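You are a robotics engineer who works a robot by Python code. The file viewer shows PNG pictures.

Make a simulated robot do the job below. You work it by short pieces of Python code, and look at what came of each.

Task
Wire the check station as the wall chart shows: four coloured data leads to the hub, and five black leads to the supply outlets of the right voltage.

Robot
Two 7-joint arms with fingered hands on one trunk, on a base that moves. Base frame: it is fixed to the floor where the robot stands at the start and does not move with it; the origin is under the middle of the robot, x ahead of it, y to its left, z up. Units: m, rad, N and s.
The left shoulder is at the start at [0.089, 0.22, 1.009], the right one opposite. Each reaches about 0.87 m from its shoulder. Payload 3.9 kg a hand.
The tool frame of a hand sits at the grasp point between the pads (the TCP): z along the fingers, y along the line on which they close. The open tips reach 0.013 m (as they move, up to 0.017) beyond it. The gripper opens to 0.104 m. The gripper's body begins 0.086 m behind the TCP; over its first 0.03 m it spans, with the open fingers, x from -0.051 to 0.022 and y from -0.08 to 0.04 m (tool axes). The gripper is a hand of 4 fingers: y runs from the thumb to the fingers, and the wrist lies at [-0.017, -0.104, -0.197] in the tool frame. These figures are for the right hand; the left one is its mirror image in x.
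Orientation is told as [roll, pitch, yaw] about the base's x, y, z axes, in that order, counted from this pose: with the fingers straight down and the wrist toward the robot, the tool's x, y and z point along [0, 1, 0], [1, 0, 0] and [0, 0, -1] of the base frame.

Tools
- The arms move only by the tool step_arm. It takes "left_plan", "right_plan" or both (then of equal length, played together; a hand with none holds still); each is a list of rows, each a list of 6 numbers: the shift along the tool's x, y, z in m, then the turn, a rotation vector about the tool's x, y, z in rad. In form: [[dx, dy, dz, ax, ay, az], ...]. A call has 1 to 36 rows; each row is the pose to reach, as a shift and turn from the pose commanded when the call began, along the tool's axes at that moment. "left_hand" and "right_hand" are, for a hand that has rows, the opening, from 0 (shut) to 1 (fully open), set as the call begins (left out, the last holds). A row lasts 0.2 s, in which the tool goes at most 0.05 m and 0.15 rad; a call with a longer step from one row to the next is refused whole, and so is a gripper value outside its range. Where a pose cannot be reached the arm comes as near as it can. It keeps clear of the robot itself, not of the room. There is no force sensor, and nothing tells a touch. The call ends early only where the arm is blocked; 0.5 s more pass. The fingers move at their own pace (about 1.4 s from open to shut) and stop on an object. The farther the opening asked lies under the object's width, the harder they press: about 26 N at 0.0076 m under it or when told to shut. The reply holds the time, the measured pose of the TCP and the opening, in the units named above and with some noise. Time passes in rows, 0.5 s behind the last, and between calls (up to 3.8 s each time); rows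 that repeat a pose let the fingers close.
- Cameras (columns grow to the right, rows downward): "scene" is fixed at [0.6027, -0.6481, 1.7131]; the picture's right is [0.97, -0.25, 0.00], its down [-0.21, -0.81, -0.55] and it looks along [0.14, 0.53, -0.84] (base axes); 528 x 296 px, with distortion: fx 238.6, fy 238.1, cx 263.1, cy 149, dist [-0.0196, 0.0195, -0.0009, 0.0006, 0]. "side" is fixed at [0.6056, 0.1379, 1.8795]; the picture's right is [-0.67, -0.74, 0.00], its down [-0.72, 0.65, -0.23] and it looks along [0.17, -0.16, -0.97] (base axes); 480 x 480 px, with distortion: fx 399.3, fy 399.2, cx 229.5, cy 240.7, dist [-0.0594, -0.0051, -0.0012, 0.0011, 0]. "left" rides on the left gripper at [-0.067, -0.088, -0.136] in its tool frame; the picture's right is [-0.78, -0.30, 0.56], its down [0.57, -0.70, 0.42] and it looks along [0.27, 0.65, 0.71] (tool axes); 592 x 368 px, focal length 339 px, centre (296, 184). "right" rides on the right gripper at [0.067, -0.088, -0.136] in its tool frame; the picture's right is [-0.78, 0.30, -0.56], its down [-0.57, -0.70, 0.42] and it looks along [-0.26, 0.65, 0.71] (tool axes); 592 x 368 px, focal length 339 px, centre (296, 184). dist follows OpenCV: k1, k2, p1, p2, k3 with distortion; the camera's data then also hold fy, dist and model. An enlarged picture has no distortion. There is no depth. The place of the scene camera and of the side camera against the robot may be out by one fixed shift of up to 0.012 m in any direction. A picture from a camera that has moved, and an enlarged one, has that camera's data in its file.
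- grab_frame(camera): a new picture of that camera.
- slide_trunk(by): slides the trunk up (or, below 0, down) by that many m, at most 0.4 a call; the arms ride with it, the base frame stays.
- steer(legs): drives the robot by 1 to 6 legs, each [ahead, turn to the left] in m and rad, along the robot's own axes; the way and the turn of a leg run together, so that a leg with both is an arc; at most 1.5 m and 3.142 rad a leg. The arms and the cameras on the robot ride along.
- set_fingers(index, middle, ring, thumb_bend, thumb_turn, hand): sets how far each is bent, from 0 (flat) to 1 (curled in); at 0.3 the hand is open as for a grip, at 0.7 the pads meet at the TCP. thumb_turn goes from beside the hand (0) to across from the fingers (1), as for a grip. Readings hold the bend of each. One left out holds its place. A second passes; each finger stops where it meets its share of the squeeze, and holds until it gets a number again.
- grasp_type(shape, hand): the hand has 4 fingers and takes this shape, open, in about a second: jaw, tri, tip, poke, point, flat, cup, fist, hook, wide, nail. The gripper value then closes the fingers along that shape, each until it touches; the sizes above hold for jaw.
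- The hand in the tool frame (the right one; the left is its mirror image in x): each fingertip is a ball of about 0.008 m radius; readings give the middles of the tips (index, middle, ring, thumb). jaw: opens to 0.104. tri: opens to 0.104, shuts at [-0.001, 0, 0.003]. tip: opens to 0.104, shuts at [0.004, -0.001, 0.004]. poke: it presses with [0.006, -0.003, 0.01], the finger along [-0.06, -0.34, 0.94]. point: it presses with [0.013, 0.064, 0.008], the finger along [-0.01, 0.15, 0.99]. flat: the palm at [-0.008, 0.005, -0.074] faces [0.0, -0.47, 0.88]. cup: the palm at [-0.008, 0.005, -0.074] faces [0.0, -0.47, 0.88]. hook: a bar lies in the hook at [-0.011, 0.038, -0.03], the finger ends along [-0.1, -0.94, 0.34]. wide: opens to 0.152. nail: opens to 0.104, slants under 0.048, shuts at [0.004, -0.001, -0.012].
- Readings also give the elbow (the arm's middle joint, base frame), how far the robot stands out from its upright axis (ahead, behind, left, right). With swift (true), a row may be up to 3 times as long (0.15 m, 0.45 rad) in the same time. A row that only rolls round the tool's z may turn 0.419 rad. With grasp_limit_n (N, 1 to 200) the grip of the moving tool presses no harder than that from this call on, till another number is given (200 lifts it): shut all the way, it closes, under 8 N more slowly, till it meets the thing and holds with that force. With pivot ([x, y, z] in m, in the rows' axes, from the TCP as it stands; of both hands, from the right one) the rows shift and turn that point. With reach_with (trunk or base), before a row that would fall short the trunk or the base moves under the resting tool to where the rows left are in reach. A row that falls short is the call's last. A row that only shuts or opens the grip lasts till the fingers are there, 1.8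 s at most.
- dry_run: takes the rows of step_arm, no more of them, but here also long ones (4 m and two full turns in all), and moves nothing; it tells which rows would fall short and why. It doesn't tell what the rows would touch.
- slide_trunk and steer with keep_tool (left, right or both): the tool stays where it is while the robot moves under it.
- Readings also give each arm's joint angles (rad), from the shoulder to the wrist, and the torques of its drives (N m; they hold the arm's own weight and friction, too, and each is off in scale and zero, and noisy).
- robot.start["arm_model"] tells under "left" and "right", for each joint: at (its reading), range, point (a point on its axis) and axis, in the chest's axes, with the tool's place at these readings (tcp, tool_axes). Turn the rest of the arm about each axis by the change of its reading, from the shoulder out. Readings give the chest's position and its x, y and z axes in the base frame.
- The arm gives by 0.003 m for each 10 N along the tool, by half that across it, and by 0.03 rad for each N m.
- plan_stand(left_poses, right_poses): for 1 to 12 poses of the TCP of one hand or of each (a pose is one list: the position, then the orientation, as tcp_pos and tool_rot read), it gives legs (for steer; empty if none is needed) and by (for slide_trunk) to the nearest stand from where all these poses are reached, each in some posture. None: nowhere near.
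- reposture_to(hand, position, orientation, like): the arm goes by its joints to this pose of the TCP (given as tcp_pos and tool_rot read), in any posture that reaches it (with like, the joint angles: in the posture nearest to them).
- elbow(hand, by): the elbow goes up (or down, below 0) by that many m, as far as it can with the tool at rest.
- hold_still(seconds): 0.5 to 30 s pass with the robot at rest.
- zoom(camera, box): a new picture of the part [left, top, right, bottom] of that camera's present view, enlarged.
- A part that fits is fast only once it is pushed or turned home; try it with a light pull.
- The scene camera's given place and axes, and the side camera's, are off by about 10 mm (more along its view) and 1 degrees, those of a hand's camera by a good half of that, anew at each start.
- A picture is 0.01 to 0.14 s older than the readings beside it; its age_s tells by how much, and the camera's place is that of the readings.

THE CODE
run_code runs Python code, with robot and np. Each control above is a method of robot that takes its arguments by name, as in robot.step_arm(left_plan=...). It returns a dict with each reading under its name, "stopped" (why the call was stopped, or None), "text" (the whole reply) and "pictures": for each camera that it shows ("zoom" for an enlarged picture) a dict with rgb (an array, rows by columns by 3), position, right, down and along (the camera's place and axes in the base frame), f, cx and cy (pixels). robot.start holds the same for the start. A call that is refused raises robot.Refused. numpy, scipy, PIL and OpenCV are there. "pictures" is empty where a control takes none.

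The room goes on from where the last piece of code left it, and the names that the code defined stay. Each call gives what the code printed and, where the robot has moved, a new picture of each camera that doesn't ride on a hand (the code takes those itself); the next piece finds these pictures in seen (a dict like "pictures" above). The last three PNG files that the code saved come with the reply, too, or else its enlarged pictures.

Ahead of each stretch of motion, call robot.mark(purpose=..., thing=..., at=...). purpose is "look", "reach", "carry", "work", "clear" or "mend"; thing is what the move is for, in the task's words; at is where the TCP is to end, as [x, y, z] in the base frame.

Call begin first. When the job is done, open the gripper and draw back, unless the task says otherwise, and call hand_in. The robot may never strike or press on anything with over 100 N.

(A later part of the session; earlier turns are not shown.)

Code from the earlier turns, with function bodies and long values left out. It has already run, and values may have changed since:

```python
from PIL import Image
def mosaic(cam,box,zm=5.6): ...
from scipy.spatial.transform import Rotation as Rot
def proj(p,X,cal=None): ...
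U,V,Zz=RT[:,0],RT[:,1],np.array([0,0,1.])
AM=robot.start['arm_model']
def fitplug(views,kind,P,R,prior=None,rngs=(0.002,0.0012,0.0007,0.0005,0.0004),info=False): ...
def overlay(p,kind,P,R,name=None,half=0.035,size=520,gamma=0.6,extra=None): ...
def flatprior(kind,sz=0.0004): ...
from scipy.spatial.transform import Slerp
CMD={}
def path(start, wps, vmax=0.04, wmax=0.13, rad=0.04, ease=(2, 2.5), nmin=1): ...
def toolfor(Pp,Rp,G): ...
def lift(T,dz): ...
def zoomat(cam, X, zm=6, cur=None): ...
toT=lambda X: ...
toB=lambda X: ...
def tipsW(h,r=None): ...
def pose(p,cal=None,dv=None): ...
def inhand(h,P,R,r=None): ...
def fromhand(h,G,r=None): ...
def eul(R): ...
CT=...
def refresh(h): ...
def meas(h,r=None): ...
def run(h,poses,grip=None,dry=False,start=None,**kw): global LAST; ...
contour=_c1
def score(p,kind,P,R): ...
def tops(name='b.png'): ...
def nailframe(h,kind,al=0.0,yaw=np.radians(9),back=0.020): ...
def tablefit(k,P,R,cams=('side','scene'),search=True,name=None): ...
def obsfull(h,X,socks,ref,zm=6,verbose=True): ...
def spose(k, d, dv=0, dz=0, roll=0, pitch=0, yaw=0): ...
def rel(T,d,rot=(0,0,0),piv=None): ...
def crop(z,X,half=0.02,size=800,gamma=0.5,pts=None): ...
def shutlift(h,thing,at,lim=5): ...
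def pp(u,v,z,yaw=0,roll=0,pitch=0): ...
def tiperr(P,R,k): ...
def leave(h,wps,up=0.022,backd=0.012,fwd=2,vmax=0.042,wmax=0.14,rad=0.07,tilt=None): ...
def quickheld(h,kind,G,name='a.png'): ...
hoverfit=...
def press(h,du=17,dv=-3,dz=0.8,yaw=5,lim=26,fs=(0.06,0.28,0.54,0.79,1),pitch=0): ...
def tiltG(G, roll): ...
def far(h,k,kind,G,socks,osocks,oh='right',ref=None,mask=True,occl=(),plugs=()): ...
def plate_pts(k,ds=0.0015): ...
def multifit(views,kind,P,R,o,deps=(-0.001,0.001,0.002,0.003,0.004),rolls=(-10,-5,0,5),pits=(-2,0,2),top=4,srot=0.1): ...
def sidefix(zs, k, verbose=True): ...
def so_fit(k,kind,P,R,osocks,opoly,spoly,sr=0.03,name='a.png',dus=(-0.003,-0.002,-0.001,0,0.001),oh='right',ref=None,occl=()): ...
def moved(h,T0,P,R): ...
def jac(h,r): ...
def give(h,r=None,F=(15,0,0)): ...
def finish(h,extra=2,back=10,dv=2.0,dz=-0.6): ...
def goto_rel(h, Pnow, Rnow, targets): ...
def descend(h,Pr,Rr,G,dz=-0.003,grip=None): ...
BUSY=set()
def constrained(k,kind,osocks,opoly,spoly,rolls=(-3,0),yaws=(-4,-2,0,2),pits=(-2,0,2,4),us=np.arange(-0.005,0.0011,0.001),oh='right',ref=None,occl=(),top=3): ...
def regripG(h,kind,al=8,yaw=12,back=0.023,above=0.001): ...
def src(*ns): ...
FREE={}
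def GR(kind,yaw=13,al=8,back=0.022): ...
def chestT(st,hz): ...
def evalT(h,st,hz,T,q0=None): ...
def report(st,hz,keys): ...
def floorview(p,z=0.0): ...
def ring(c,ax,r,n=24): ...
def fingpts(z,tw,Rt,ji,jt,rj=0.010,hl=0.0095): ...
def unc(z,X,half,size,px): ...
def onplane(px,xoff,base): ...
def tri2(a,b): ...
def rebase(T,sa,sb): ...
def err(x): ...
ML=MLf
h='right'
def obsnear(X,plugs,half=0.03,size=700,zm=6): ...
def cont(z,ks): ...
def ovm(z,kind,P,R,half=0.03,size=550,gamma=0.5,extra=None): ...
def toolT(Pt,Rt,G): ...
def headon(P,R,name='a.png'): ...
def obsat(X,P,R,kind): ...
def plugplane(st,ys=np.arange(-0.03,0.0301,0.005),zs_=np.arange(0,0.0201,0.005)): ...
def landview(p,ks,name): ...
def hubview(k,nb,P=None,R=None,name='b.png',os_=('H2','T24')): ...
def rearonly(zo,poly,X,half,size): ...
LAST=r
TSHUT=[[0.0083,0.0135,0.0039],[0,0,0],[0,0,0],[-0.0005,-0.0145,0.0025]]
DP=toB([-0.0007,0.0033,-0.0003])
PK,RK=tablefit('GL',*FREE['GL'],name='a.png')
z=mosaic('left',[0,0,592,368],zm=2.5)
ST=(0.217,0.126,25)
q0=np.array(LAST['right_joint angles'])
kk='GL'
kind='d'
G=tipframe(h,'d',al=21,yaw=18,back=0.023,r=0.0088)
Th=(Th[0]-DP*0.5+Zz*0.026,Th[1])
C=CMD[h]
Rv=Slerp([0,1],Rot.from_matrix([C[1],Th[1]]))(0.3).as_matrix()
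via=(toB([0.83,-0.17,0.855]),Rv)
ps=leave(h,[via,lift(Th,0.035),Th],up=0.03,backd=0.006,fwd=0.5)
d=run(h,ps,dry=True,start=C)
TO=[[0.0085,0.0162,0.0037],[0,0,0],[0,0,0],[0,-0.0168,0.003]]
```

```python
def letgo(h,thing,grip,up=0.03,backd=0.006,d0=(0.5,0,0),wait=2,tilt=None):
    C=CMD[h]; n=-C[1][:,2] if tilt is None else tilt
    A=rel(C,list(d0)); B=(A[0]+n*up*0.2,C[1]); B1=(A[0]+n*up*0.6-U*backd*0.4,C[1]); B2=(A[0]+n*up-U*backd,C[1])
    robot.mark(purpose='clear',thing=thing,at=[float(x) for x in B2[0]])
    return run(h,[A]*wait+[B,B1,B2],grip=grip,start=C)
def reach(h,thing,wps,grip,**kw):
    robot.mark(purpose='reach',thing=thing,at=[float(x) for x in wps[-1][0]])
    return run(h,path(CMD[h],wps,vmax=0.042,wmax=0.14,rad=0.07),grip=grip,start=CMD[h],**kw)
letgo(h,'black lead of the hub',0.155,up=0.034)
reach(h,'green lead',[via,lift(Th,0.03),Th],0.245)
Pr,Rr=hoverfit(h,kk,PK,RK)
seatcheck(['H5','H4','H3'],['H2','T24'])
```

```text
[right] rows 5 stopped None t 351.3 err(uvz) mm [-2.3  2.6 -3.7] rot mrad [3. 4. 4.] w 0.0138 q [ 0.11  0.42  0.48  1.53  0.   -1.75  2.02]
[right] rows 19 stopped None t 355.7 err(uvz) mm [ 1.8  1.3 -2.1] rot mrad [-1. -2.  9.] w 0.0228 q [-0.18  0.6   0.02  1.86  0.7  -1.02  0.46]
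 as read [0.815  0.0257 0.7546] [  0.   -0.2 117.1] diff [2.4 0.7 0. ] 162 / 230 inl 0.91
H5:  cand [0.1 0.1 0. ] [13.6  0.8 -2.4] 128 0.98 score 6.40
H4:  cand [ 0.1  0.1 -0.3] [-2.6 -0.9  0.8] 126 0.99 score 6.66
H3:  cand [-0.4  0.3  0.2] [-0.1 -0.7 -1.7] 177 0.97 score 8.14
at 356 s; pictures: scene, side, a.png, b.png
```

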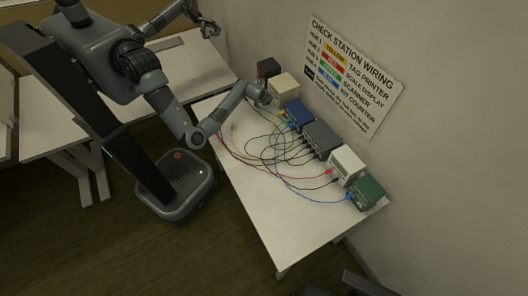

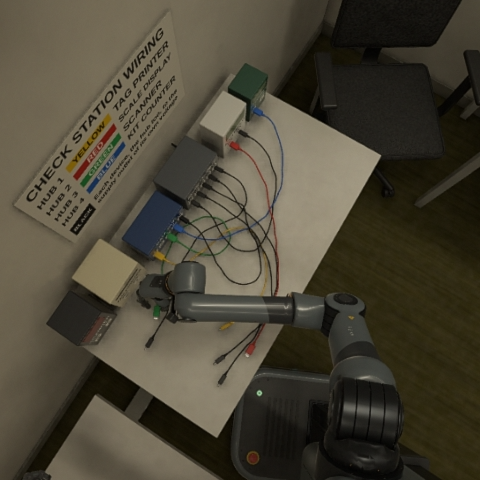

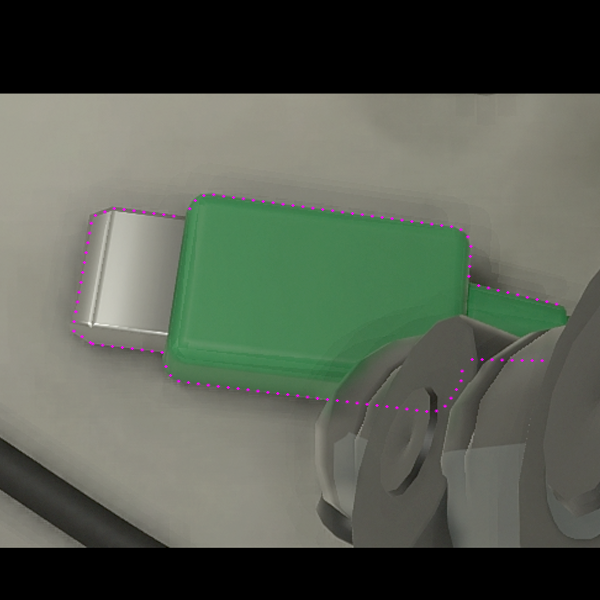

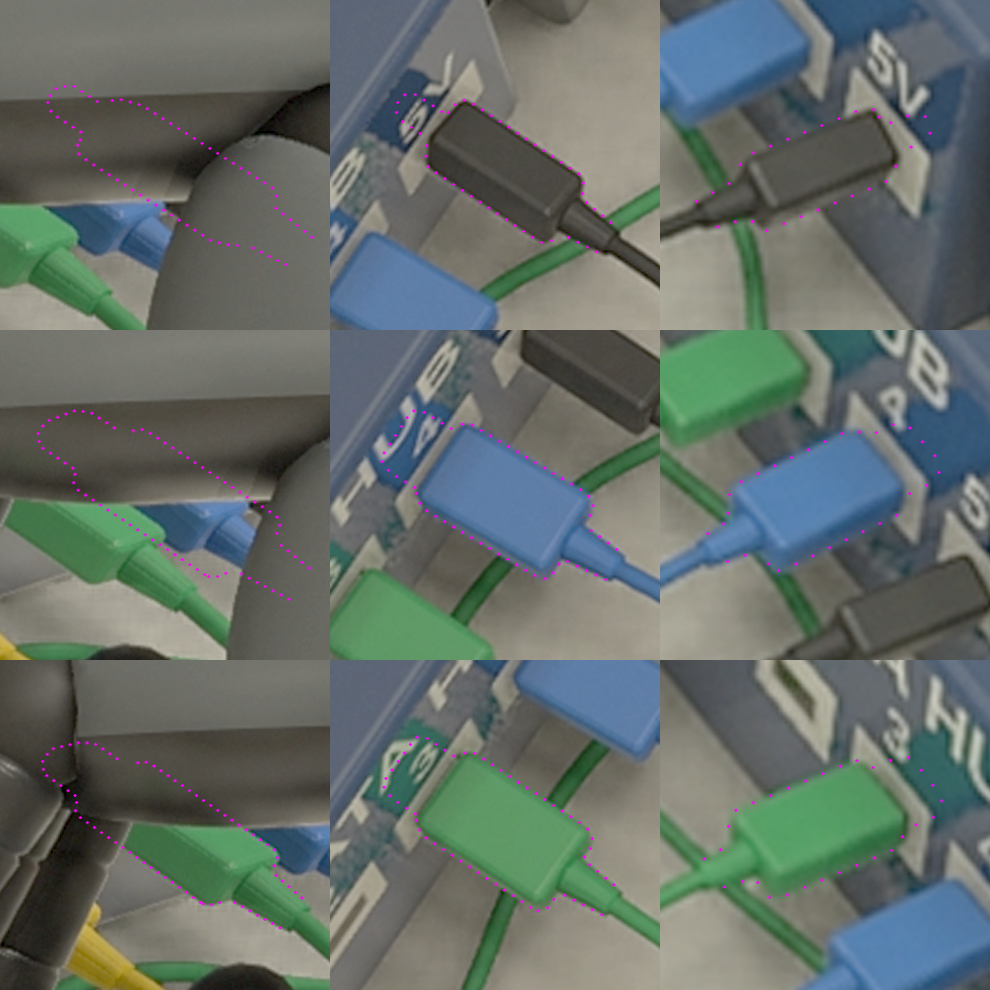

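```python
tw=godown(h,Pr,Rr,G,zt=0.7575)
zp=zoomat(h,Pr-0.014*Rr[:,0],zm=4.5); zo=zoomat('left',Pr-0.014*Rr[:,0]+DP); zo['dv']=ML['dv'].copy()
Image.fromarray(np.hstack([overlay(zp,'d',Pr,Rr,half=0.035,size=600),overlay(zo,'d',PK,RK,half=0.035,size=600,gamma=0.5)])).save('a.png')
```

```text
[right] rows 4 stopped None t 357.0 err(uvz) mm [-1.9  1.1  2.4] rot mrad [  4. -11.  -2.] w 0.0247 q [-0.18  0.57 -0.    1.8   0.67 -0.96  0.44]
 F [-4.  -1.5 -5.7] tips z [0.7592 0.7618] in plug [[-22.3, -16.2, 4.6], [-18.8, 22.4, 7.2]]
at 357 s; pictures: scene, side, a.png
```

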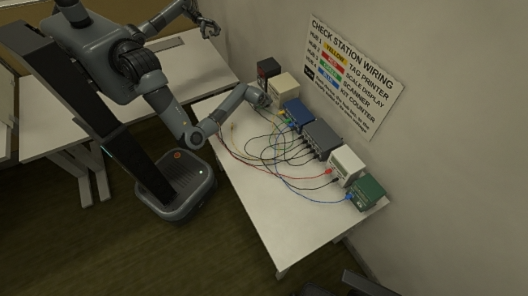

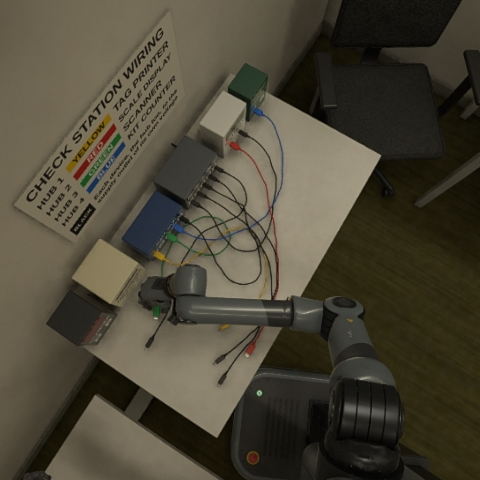

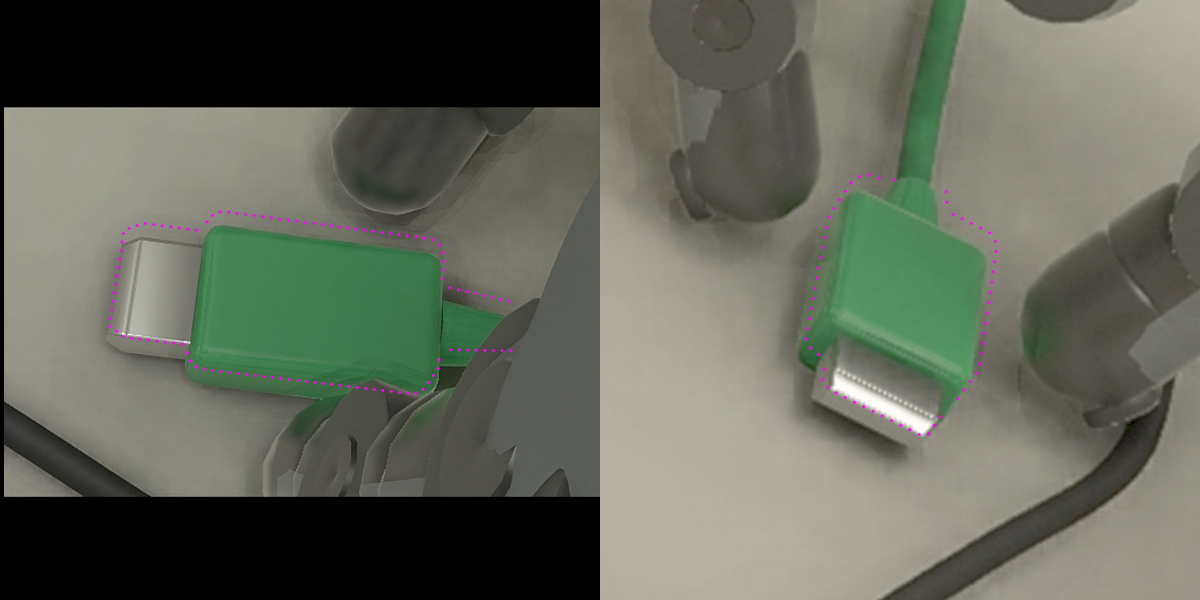

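```python
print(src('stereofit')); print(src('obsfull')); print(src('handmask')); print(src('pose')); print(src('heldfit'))
zo=obsfull('left',PK-0.014*RK[:,0],['SD','S9','TD','T24'],ML,verbose=True)
zs=zoomat('side',PK-0.012*RK[:,0])
P1,R1,inf=fitplug([zo],'d',PK,RK,flatprior('d',0.0002),rngs=(0.002,0.0012,0.0008,0.0006),info=True); print(toT(P1),eul(R1),toT(PK),inf['n'],inf['tot'])
P2,R2=hoverfit(h,kk,Pr,Rr,name=None)
def ballpts(z,X,r):
    o=pose(z)[0]; d=(X-o)/np.linalg.norm(X-o); a=np.cross(d,Zz); a/=np.linalg.norm(a); b=np.cross(d,a); t=np.linspace(0,2*np.pi,40)
    return proj(z,X+r*(np.outer(np.cos(t),a)+np.outer(np.sin(t),b)))
tw=tipsW(h)[[0,3]]+(P1-P2)
print('in plug',np.round((tw-P1)@R1*1e3,1))
pts=np.vstack([ballpts(zo,tw[0],0.0075),ballpts(zo,tw[1],0.009),contour(zo,'d',P1,R1)[0][::2,4:6]])
Image.fromarray(crop(zo,PK-0.014*RK[:,0],0.04,1000,gamma=0.55,pts=pts)).save('a.png')
```

```text
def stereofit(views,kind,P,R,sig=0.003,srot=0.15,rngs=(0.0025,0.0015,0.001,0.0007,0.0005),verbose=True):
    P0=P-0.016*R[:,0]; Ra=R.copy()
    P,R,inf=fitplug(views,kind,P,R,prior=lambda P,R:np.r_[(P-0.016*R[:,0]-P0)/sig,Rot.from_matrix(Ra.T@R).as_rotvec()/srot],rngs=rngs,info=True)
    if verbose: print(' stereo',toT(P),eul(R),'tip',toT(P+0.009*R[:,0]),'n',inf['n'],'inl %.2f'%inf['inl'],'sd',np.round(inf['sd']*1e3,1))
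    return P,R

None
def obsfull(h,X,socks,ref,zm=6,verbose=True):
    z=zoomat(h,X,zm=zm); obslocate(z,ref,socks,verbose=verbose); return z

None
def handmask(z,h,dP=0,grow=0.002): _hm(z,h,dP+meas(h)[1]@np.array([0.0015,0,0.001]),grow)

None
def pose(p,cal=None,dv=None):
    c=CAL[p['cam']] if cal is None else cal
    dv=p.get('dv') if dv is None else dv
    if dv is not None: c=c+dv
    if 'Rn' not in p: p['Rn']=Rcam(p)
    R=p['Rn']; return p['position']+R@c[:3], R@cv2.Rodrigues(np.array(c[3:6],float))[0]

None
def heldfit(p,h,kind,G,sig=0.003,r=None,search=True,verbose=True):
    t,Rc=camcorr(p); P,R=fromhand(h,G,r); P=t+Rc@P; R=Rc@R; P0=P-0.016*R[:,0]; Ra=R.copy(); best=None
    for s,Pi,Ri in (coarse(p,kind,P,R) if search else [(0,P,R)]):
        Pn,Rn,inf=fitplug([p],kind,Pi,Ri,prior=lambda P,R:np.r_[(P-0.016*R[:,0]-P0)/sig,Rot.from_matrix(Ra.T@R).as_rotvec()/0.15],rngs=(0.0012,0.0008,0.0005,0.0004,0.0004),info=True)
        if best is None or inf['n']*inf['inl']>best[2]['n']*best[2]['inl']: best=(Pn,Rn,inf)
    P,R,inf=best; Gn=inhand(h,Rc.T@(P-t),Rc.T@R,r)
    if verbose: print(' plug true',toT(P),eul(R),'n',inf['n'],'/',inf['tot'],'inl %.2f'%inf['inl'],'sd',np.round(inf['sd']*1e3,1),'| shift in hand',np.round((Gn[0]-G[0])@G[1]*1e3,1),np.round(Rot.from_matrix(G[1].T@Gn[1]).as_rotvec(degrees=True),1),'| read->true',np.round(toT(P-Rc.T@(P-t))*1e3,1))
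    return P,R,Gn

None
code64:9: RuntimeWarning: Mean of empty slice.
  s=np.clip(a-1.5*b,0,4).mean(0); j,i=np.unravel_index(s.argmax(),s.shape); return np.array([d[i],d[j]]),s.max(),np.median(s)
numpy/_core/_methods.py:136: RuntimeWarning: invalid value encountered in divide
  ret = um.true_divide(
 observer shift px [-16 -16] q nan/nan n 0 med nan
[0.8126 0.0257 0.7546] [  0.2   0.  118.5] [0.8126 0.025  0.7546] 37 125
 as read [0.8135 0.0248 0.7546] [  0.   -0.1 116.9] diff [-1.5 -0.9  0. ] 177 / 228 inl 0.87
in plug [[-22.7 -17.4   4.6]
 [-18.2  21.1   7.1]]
at 357 s; pictures: a.png
```

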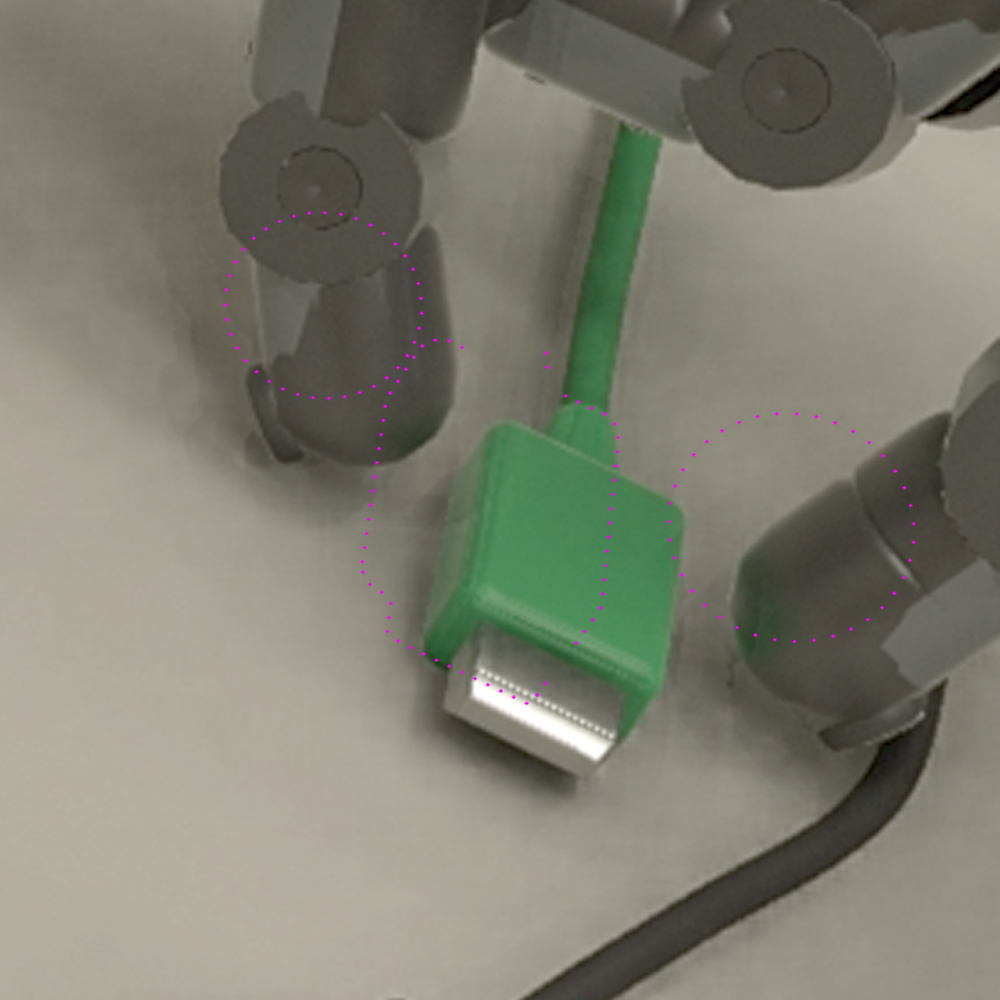

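```python
def obsat(kind,P,R,zm=6):
    zo=zoomat('left',P-0.01*R[:,0],zm=zm); zo['dv']=ML['dv'].copy(); Rc=pose(zo)[1]; g=np.arange(-0.004,0.0041,0.0005)
    s,a,b=max((score(zo,kind,P+Rc[:,0]*a+Rc[:,1]*b,R),a,b) for a in g for b in g); zo['dv'][:3]-=[a,b,0]; return zo
zo=obsat('d',PK,RK)
tw=tipsW(h)[[0,3]]+(PK-P2)
pts=np.vstack([ballpts(zo,tw[0],0.0075),ballpts(zo,tw[1],0.009),contour(zo,'d',PK,RK)[0][::2,4:6]])
Image.fromarray(crop(zo,PK-0.014*RK[:,0],0.04,1000,gamma=0.55,pts=pts)).save('a.png')
```

```text
at 357 s; pictures: a.png
```

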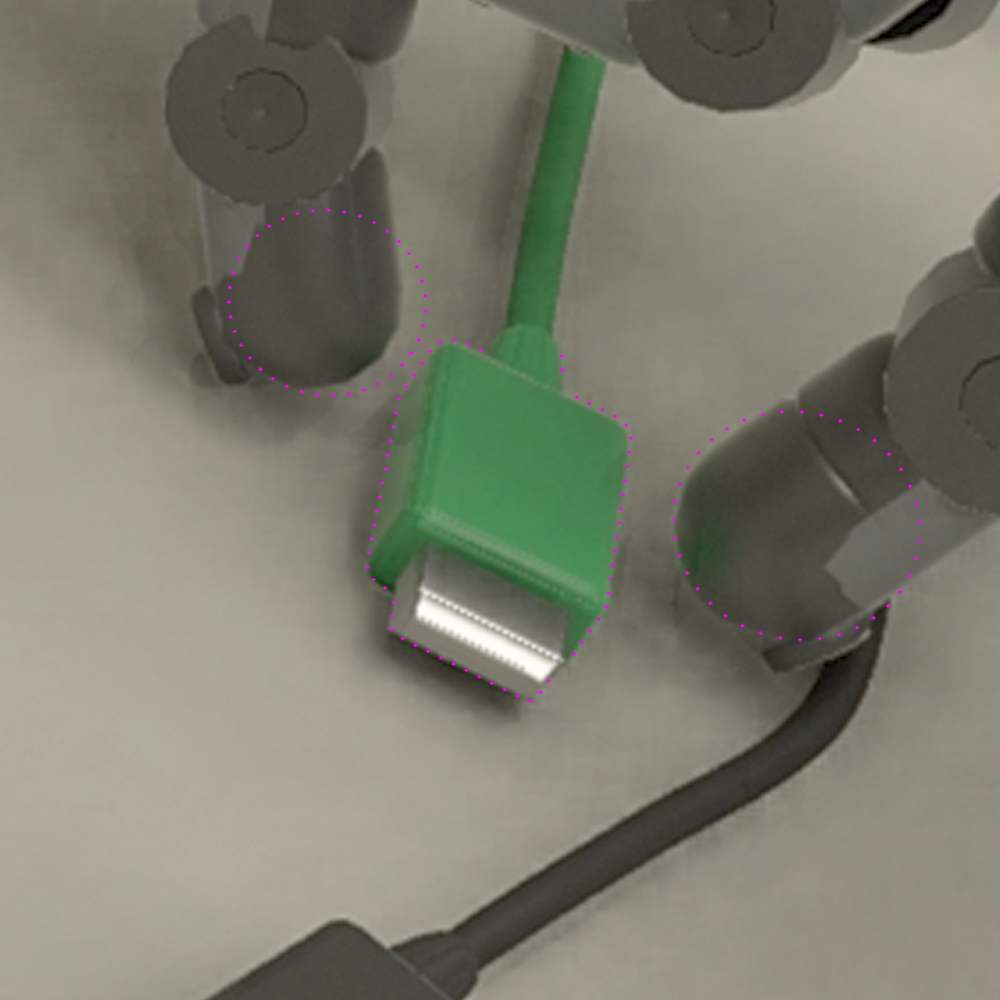

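```python
C=CMD[h]; r=run(h,[C],grip=0,start=C,grasp_limit_n=9)
zo=zoomat('left',PK-0.014*RK[:,0]); zo['dv']=ML['dv'].copy(); zp=zoomat(h,P2-0.014*R2[:,0],zm=4.5)
print(LAST[h+'_fingertips'],np.round((tipsW(h)[[0,3]]-P2)@R2*1e3,1))
Image.fromarray(np.hstack([crop(zp,P2-0.014*R2[:,0],0.03,700,gamma=0.6),crop(zo,PK-0.014*RK[:,0],0.03,700,gamma=0.55)])).save('a.png')
```

```text
[right] rows 1 stopped None t 358.5 err(uvz) mm [-1.7  1.7  1.5] rot mrad [ 4. -7. -5.] w 0.0135 q [-0.18  0.57 -0.    1.8   0.68 -0.97  0.44]
[[0.0083, 0.0137, 0.0041], [-0.0114, -0.0037, -0.0513], [-0.0304, -0.0065, -0.0607], [0.0, -0.0128, 0.002]] [[-20.4 -15.5   4.1]
 [-20.9  12.3   6. ]]
at 358 s; pictures: scene, side, a.png
```

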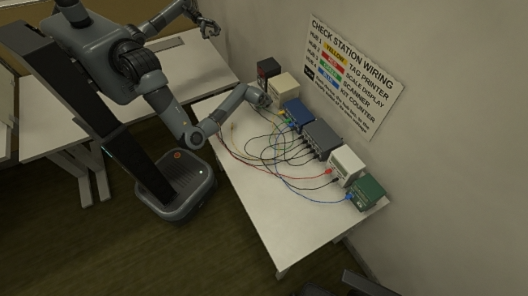

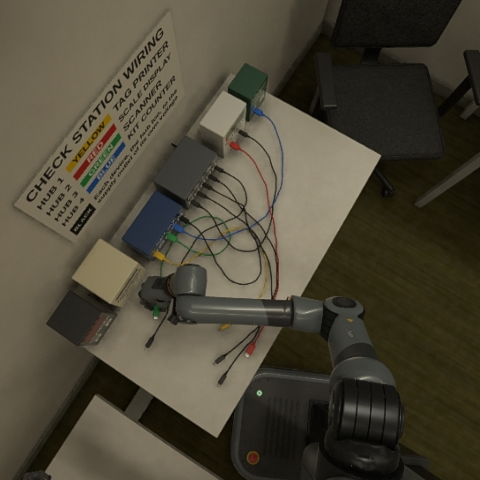

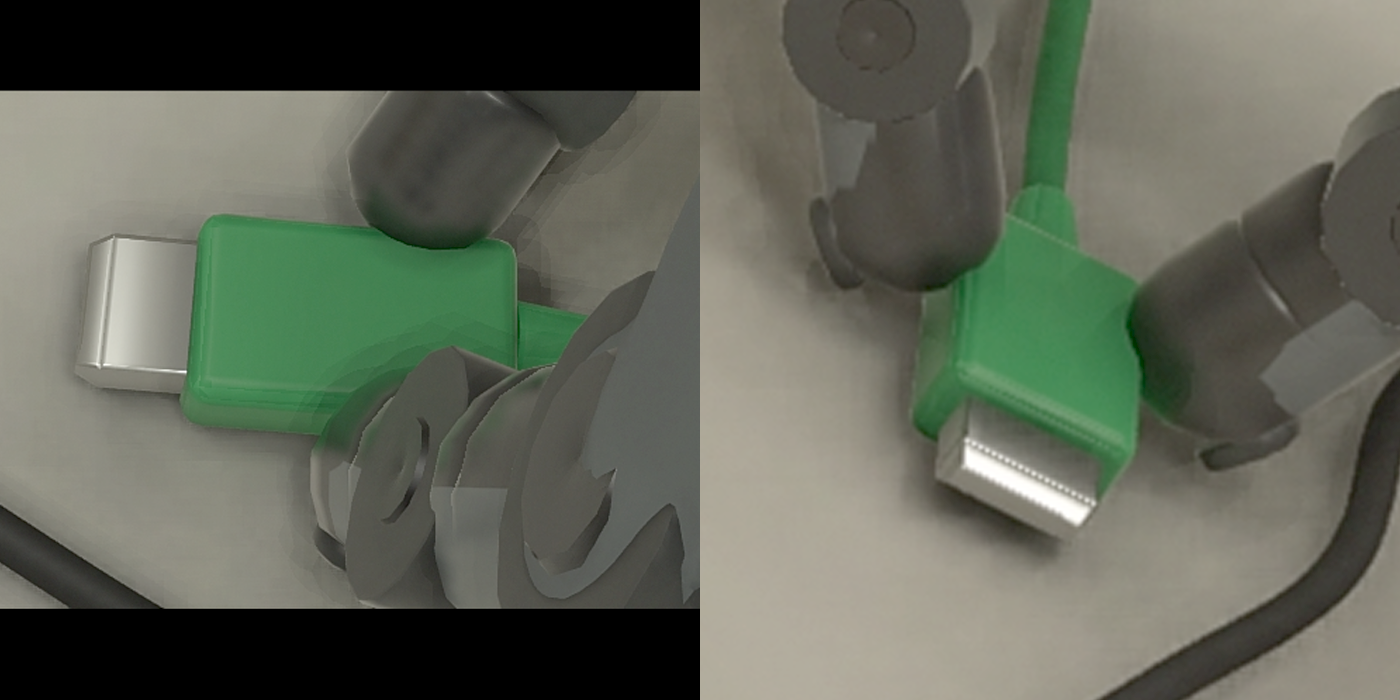

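```python
k='SD'; BUSY.add(k)
G=inhand(h,P2+np.array([0,0,0]),R2)
robot.mark(purpose='carry',thing='green lead to the scanner data socket',at=[float(x) for x in toolT(*spose(k,0.015),G)[0]])
r=run(h,[lift(C,d) for d in (0.004,0.011,0.019,0.027,0.034)],start=C)
print(LAST[h+'_fingertips'])
G=headfit(h,kind,quickheld(h,kind,G,name=None))
```

```text
[right] rows 5 stopped None t 360.0 err(uvz) mm [-0.6  0.5 -1. ] rot mrad [ 1. -0. -3.] w 0.0000 q [-0.19  0.6   0.03  1.88  0.69 -1.04  0.48]
[[0.0072, 0.0054, 0.004], [-0.0108, -0.0036, -0.0459], [-0.0299, -0.0073, -0.0543], [0.0002, -0.0065, 0.003]]
 plug true [0.8111 0.0225 0.7713] [ -7.   22.  117.9] n 96 / 257 inl 0.82 sd [ 0.4  0.3  1.5 29.3 17.9  5.6] | shift in hand [  0.7   3.3 -14.8] [-7.5 21.9  2.1] | read->true [ 0. -0.  0.]
[ 0.0147 -0.0084  0.0292]
 stereo [0.8112 0.0226 0.7712] [ -8.3  22.  117.5] tip [0.8073 0.03   0.7678] n 126 inl 0.78 sd [ 0.1  0.   0.1 23.4  9.5  4.4]
 G [ 0.0147 -0.0083  0.0293] tips in plug frame [[-25.7, -11.9, 9.1], [-28.4, 1.7, 9.8]]
at 360 s; pictures: scene, side, a.png
```

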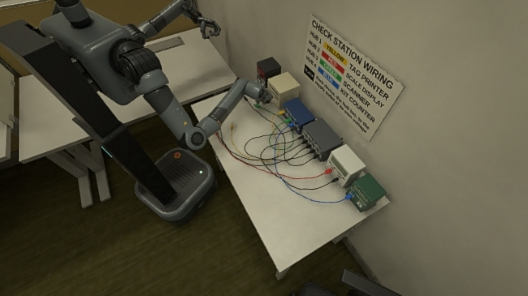

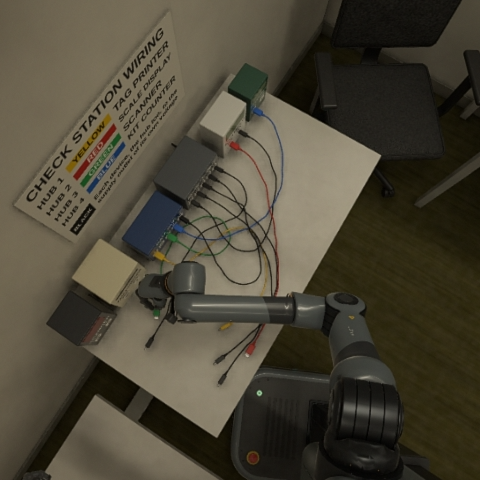

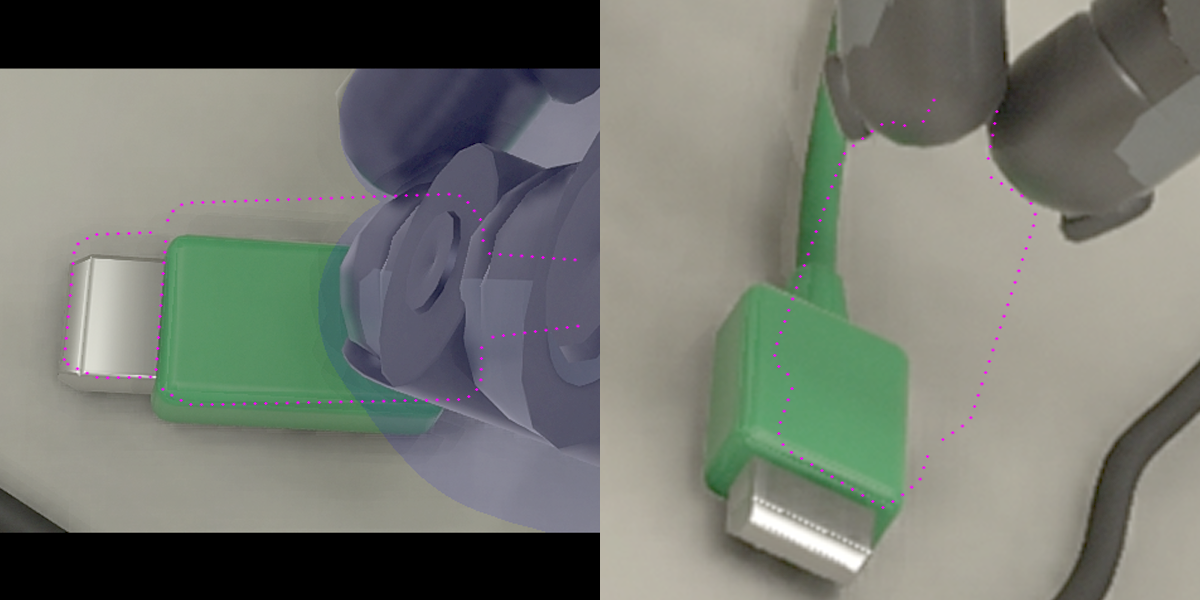

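```python
PK,RK=tablefit('GL',PK,RK,cams=('side',))
Pr,Rr=hoverfit(h,kk,P2,R2,name='a.png')
q0=np.array(LAST['right_joint angles'])
P,R=meas(h); X=np.array([[x,y,z] for x in(-0.051,0.025) for y in(-0.069,0.066) for z in(-0.129,-0.06,0.011)]); print('open hand max u',toT(P+X@R.T)[:,0].max(),toT(P+np.array([0.012,0.059,0.003])@R.T),toT(P+np.array([0,-0.06,0.003])@R.T))
for hz in (1.22,1.26):
  for al in (8,11):
    G=nailframe(h,'d',np.radians(al),np.radians(13),0.023)
    print('al',al,hz)
    for nm,T in (('pick',toolfor(PK,RK,G)),('SD off',toolT(*spose('SD',0.015,yaw=-1.5),G)),('SD in',toolT(*spose('SD',-0.008,yaw=-8),G)),('TD off',toolT(*spose('TD',0.015,yaw=-1.5),G)),('TD off2',toolT(*spose('TD',0.04,yaw=5),G))):
        q,e,m,el=evalT('right',ST,hz,T,q0); print('  %-7s e %.4f m %.2f j%d'%(nm,e,m.min(),m.argmin()+1),np.round(q,2),np.round(el,2),room(h,T,DP,tips=TSHUT,shape='nail'), np.round(toT(T[0]+T[1]@CT[h][0]),3))
```

```text
GL on table [0.8131 0.0235 0.7546] [ -0.   -0.  116.3] 45 / 121 inl 0.98
 as read [0.8151 0.0226 0.7546] [ -0.   -0.1 120.1] diff [ 1.7 -2.2  0. ] 114 / 231 inl 0.93
open hand max u 0.9178101956801138 [0.8816 0.0233 0.7874] [ 0.7667 -0.0085  0.7964]
al 8 1.22
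  pick    e 0.0000 m 0.71 j4 [-0.18  0.72 -0.23  1.8   0.42 -0.84  0.62] [ 0.43 -0.22  1.  ] [] [0.731 0.028 0.894]
  SD off  e 0.0000 m 0.16 j6 [ 0.74 -0.1   0.09  0.74 -0.54 -1.85  2.48] [0.55 0.09 1.02] ['S t1.0 23.0'] [0.934 0.22  0.93 ]
  SD in   e 0.0000 m 0.22 j6 [ 0.95 -0.   -0.07  0.4  -0.23 -1.78  2.67] [0.59 0.1  1.07] ['S t0.5 -1.0'] [0.964 0.216 0.93 ]
  TD off  e 0.0000 m 0.19 j6 [ 0.49 -0.05  0.25  1.12 -0.7  -1.82  2.17] [0.51 0.04 0.98] ['S cam 9.9', 'T t1.0 21.2'] [0.934 0.085 0.93 ]
  TD off2 e 0.0000 m 0.18 j6 [ 0.34 -0.04  0.13  1.31 -0.67 -1.83  2.08] [0.48 0.02 0.96] ['S cam 11.1'] [0.9   0.089 0.93 ]
al 11 1.22
  pick    e 0.0000 m 0.72 j4 [-0.18  0.73 -0.21  1.8   0.5  -0.83  0.59] [ 0.43 -0.23  1.  ] [] [0.734 0.022 0.898]
  SD off  e 0.0000 m 0.17 j6 [ 0.7  -0.11  0.07  0.8  -0.57 -1.83  2.5 ] [0.54 0.09 1.01] ['S t0.9 22.6'] [0.926 0.221 0.933]
  SD in   e 0.0000 m 0.23 j6 [ 0.9  -0.04  0.06  0.48 -0.41 -1.78  2.67] [0.58 0.1  1.06] ['S t0.5 -1.5'] [0.957 0.217 0.933]
  TD off  e 0.0000 m 0.21 j6 [ 0.45 -0.05  0.22  1.16 -0.7  -1.79  2.2 ] [0.51 0.04 0.97] ['S cam 13.2', 'T t1.0 20.9'] [0.926 0.086 0.933]
  TD off2 e 0.0000 m 0.21 j6 [ 0.3  -0.04  0.1   1.35 -0.66 -1.8   2.12] [0.47 0.02 0.95] ['S cam 16.6'] [0.893 0.088 0.933]
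al 8 1.26
  pick    e 0.0000 m 0.83 j4 [-0.15  0.67 -0.27  1.68  0.39 -0.75  0.61] [ 0.43 -0.21  1.03] [] [0.731 0.028 0.894]
  SD off  e 0.0000 m 0.27 j6 [ 0.78 -0.06 -0.01  0.57 -0.4  -1.74  2.58] [0.56 0.09 1.07] ['S t1.0 23.0'] [0.934 0.22  0.93 ]
  SD in   e 0.0026 m 0.11 j7 [ 1.13  0.16 -1.66  0.34  1.42 -1.57  2.89] [0.61 0.09 1.14] ['S t0.5 -1.0'] [0.964 0.216 0.93 ]
  TD off  e 0.0000 m 0.27 j6 [ 0.48 -0.02  0.21  1.   -0.64 -1.74  2.26] [0.52 0.03 1.02] ['S cam 9.9', 'T t1.0 21.2'] [0.934 0.085 0.93 ]
  TD off2 e 0.0000 m 0.26 j6 [ 0.33 -0.02  0.1   1.2  -0.61 -1.75  2.16] [0.48 0.01 1.  ] ['S cam 11.1'] [0.9   0.089 0.93 ]
al 11 1.26
  pick    e 0.0000 m 0.84 j4 [-0.15  0.68 -0.25  1.67  0.47 -0.74  0.57] [ 0.44 -0.21  1.03] [] [0.734 0.022 0.898]
  SD off  e 0.0000 m 0.28 j6 [ 0.73 -0.08 -0.    0.63 -0.47 -1.73  2.59] [0.55 0.09 1.06] ['S t0.9 22.6'] [0.926 0.221 0.933]
  SD in   e 0.0000 m 0.09 j7 [ 1.01  0.16 -1.11  0.39  0.81 -1.64  2.91] [0.6  0.09 1.12] ['S t0.5 -1.5'] [0.957 0.217 0.933]
  TD off  e 0.0000 m 0.30 j6 [ 0.44 -0.03  0.19  1.04 -0.65 -1.71  2.29] [0.51 0.03 1.01] ['S cam 13.2', 'T t1.0 20.9'] [0.926 0.086 0.933]
  TD off2 e 0.0000 m 0.29 j6 [ 0.29 -0.01  0.07  1.24 -0.62 -1.72  2.2 ] [0.47 0.01 0.99] ['S cam 16.6'] [0.893 0.088 0.933]
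at 360 s; pictures: a.png
```

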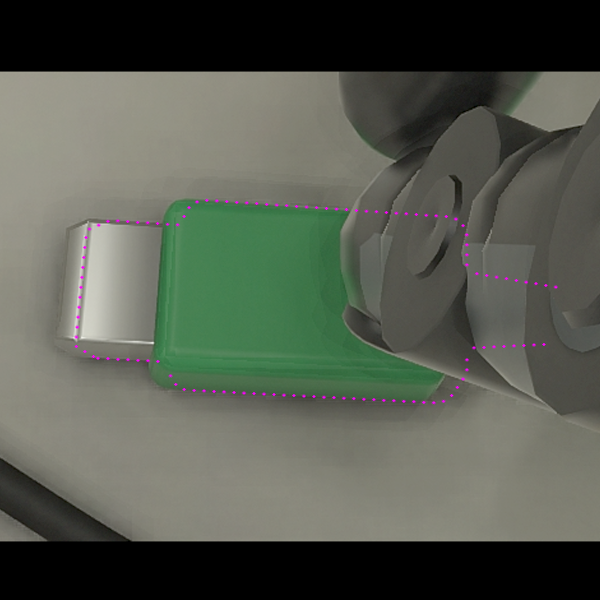

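```python
def shape(h,s):
    global LAST
    r=robot.grasp_type(shape=s,hand=h); LAST=r; refresh(h); CMD[h]=meas(h); print(r['stopped'],r[h+'_shape'],r[h+'_width']); return r
G=nailframe(h,'d',np.radians(8),np.radians(13),0.023)
Pq=toB([0.8145,0.0242,0.7546]); Rq=RK
Tg=toolfor(Pq,Rq,G)
robot.mark(purpose='mend',thing='green lead',at=[float(x) for x in Tg[0]])
shape(h,'nail')
r=run(h,path(CMD[h],[lift(Tg,0.022)],vmax=0.01,wmax=0.06,nmin=6),grip=0.25,start=CMD[h])
Pr,Rr=hoverfit(h,kk,Pq,Rq); print(LAST[h+'_fingertips'])
```

```text
None nail 0.092
[right] rows 7 stopped None t 363.1 err(uvz) mm [-2.7 -1.3  0.2] rot mrad [-1.  0. -1.] w 0.0286 q [-0.2   0.58 -0.09  1.87  0.41 -0.98  0.48]
 as read [0.8126 0.0234 0.7546] [  0.    0.2 120.1] diff [-1.9 -0.8  0. ] 202 / 244 inl 0.96
[[0.0092, 0.0202, -0.0129], [-0.0111, -0.0028, -0.0446], [-0.0301, -0.0081, -0.0542], [0.0011, -0.0238, -0.0127]]
at 363 s; pictures: scene, side, a.png
```

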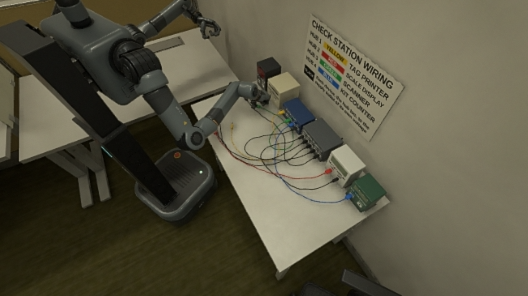

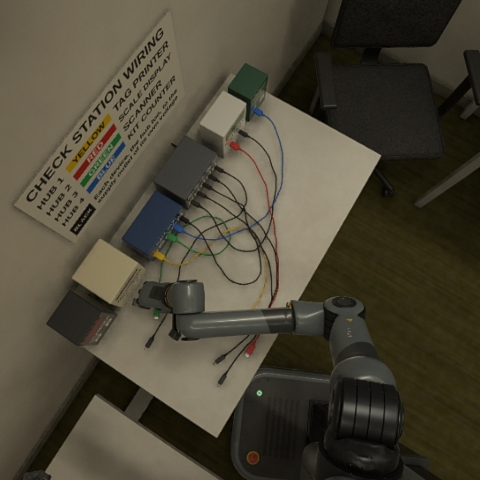

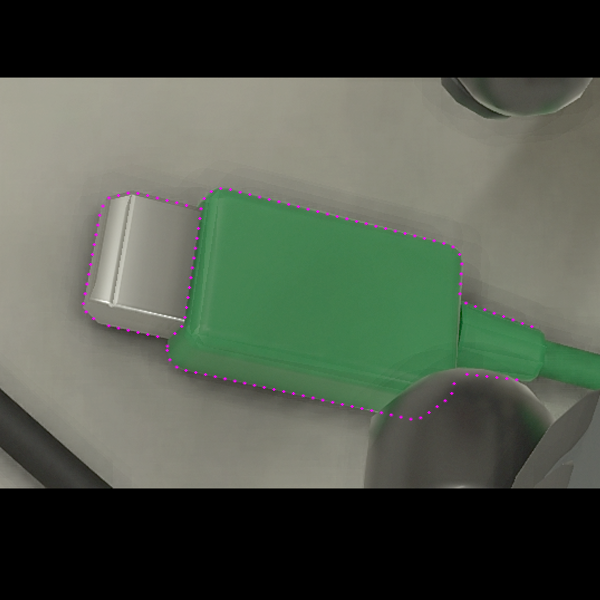

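```python
tw=godown(h,Pr,Rr,G,zt=0.7583)
zp=zoomat(h,Pr-0.014*Rr[:,0],zm=4.5); zo=zoomat('left',PK-0.014*RK[:,0]); zo['dv']=ML['dv'].copy()
Image.fromarray(np.hstack([overlay(zp,'d',Pr,Rr,half=0.035,size=600),crop(zo,PK-0.014*RK[:,0],0.04,600,gamma=0.55)])).save('a.png')
```

```text
[right] rows 4 stopped None t 364.2 err(uvz) mm [1.2 0.3 1.3] rot mrad [-3.  0. -1.] w 0.0258 q [-0.17  0.6  -0.12  1.79  0.47 -0.91  0.39]
 F [ 2.1  0.  -0.2] tips z [0.7595 0.7602] in plug [[-22.9, -23.6, 4.9], [-21.8, 19.5, 5.6]]
at 364 s; pictures: scene, side, a.png
```

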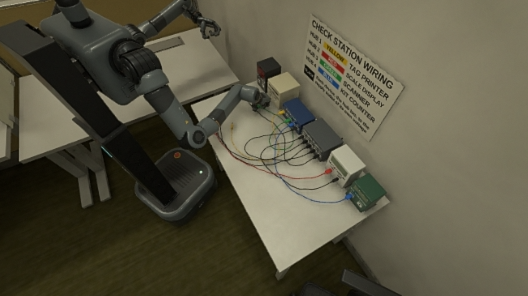

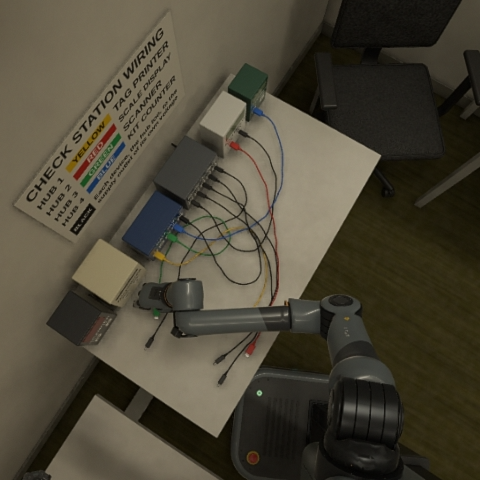

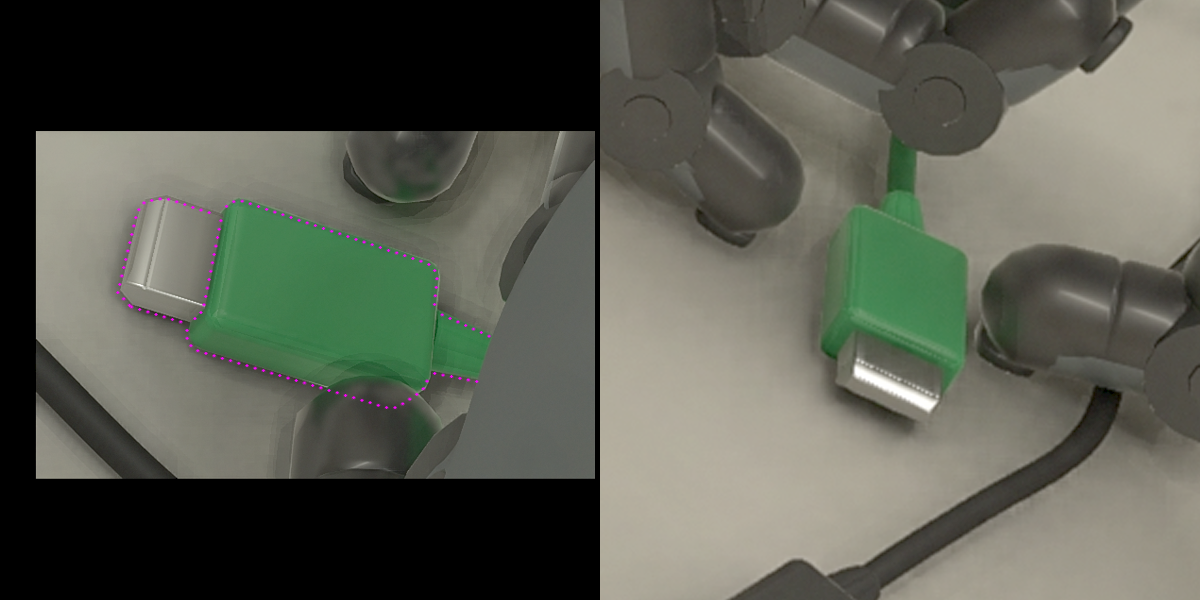

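```python
r=shutlift(h,'green lead to the scanner data socket',toolT(*spose(k,0.015),G)[0],lim=6)
print(LAST[h+'_fingertips'])
G=headfit(h,kind,quickheld(h,kind,G,name=None))
```

```text
[right] rows 1 stopped None t 365.5 err(uvz) mm [1.2 0.3 1.6] rot mrad [-3.  0. -2.] w 0.0137 q [-0.17  0.59 -0.12  1.79  0.47 -0.91  0.39]
[right] rows 5 stopped None t 367.0 err(uvz) mm [1.3 0.7 0.8] rot mrad [-2. -1. -2.] w 0.0125 q [-0.18  0.62 -0.09  1.88  0.49 -0.98  0.42]
[[0.0077, 0.0107, -0.0121], [-0.0114, -0.0018, -0.0565], [-0.0292, -0.0049, -0.0641], [-0.0001, -0.0168, -0.0137]]
 plug true [0.8135 0.0235 0.7882] [ -0.6  -0.6 121.5] n 170 / 238 inl 0.99 sd [ 0.2  0.1  0.4 26.7  7.5  4.1] | shift in hand [-0.4  0.6  0.8] [-0.6 -0.8  1.5] | read->true [-0. -0.  0.]
[ 0.0247 -0.007  -0.005 ]
 stereo [0.8136 0.0235 0.788 ] [ -0.7  -0.8 121.6] tip [0.8089 0.0311 0.7881] n 248 inl 0.94 sd [ 0.   0.   0.1 12.4  3.2  2. ]
 G [ 0.0246 -0.0069 -0.0049] tips in plug frame [[-21.6, -12.8, 4.5], [-22.3, 15.7, 6.3]]
at 367 s; pictures: scene, side, a.png
```

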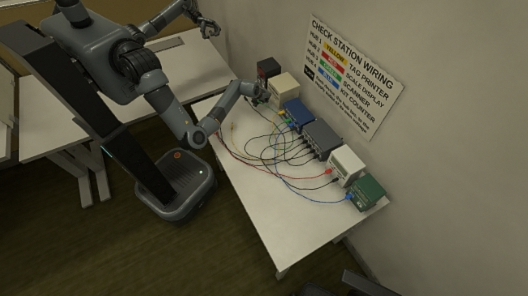

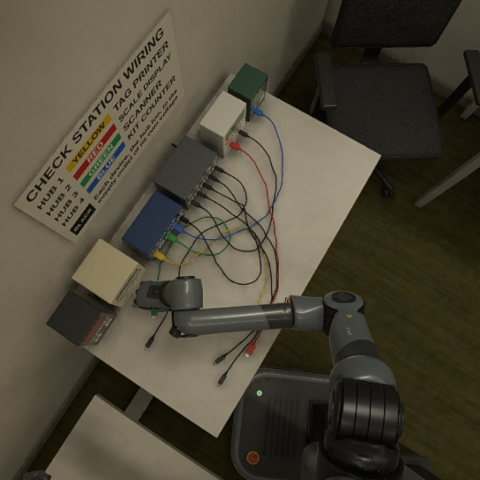

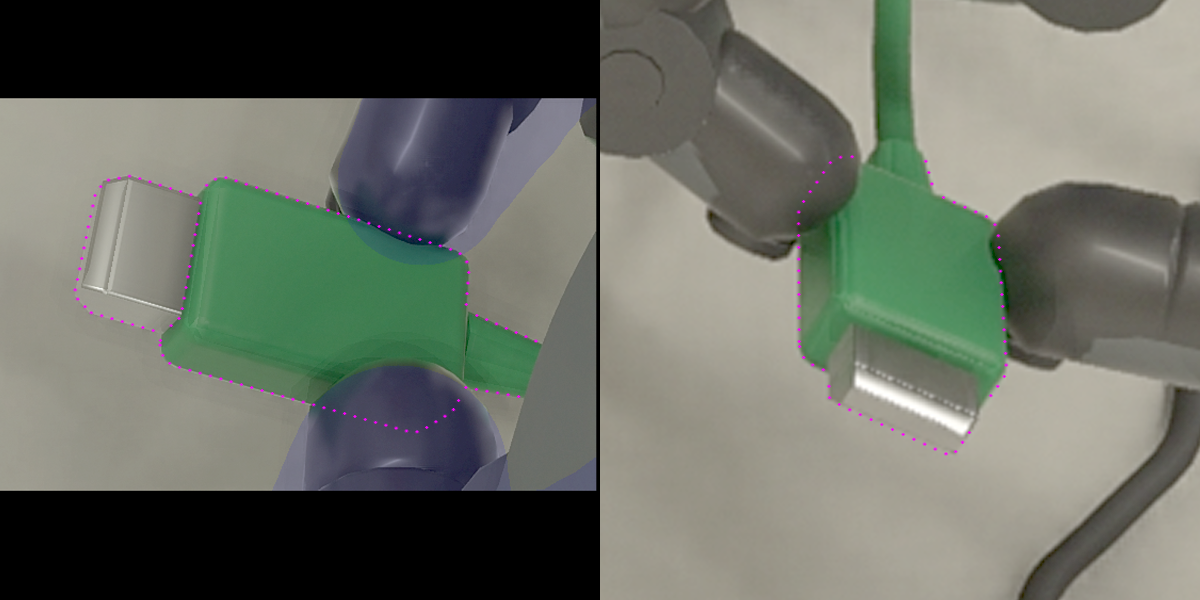

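```python
def carry(h,wps,G,lim,check=True,plugs=(),**kw):
    ps=path(CMD[h],[toolT(*w,G) for w in wps],**kw)
    d=run(h,ps,dry=True,start=CMD[h]); print(len(ps),d['text'][:200].split('\n')[0])
    for T in ps:
        rr=room(h,T,DP,plugs=plugs)
        if rr: print(np.round(toT(T[0]),3),rr)
    return ps
ps=carry(h,[pp(0.835,0.125,0.797,75),pp(0.862,0.168,0.795,22),spose(k,0.016,yaw=-1.5)],G,14)
```

```text
19 every row is in reach
[0.865 0.15  0.782] ['S t0.9 24.2']
at 367 s; pictures: scene, side
```

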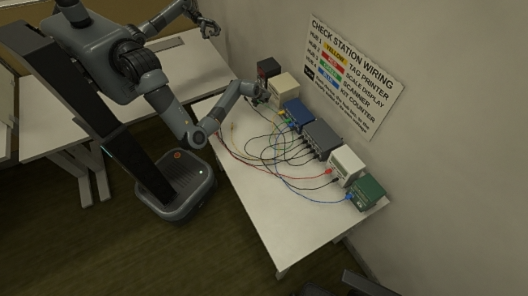

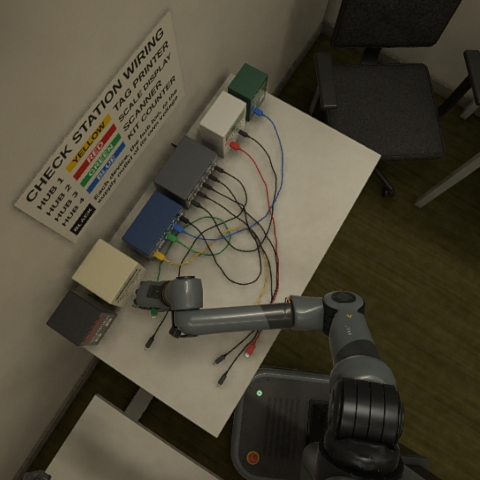

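```python
Pl,Rl=meas('left'); T=ps[-1]; W=T[0]+T[1]@np.array([-0.017,-0.104,-0.197]); print(toT(Pl),toT(W),np.linalg.norm(Pl-W),np.linalg.norm(Pl-(T[0]+T[1]@CT[h][0])))
assert np.linalg.norm(Pl-W)>0.17
r=run(h,ps,grip=0,start=CMD[h],grasp_limit_n=14)
print(LAST[h+'_fingertips'])
Pq,Rq=fromhand(h,G); print(tiperr(Pq+DP,Rq,k))
p=mosaic(h,[0,0,397,368],zm=2.5); Image.fromarray(p['rgb']).save('b.png')
z=mosaic('left',[250,80,592,330],zm=3); Image.fromarray(z['rgb']).save('c.png')
```

```text
[0.762  0.4253 0.9462] [0.8535 0.2538 0.98  ] 0.19731242344758387 0.2729615326197689
[right] rows 19 stopped None t 371.3 err(uvz) mm [-1.  -0.7  3.1] rot mrad [ 2.  6. -1.] w 0.0100 q [ 0.72  0.02 -0.16  0.8  -0.22 -1.93  2.57]
[[0.0076, 0.0107, -0.0115], [-0.0114, -0.0018, -0.0565], [-0.0292, -0.0049, -0.0641], [0.0002, -0.0159, -0.0136]]
[-7.9 -0.7  2.9]
at 371 s; pictures: scene, side, b.png, c.png
```

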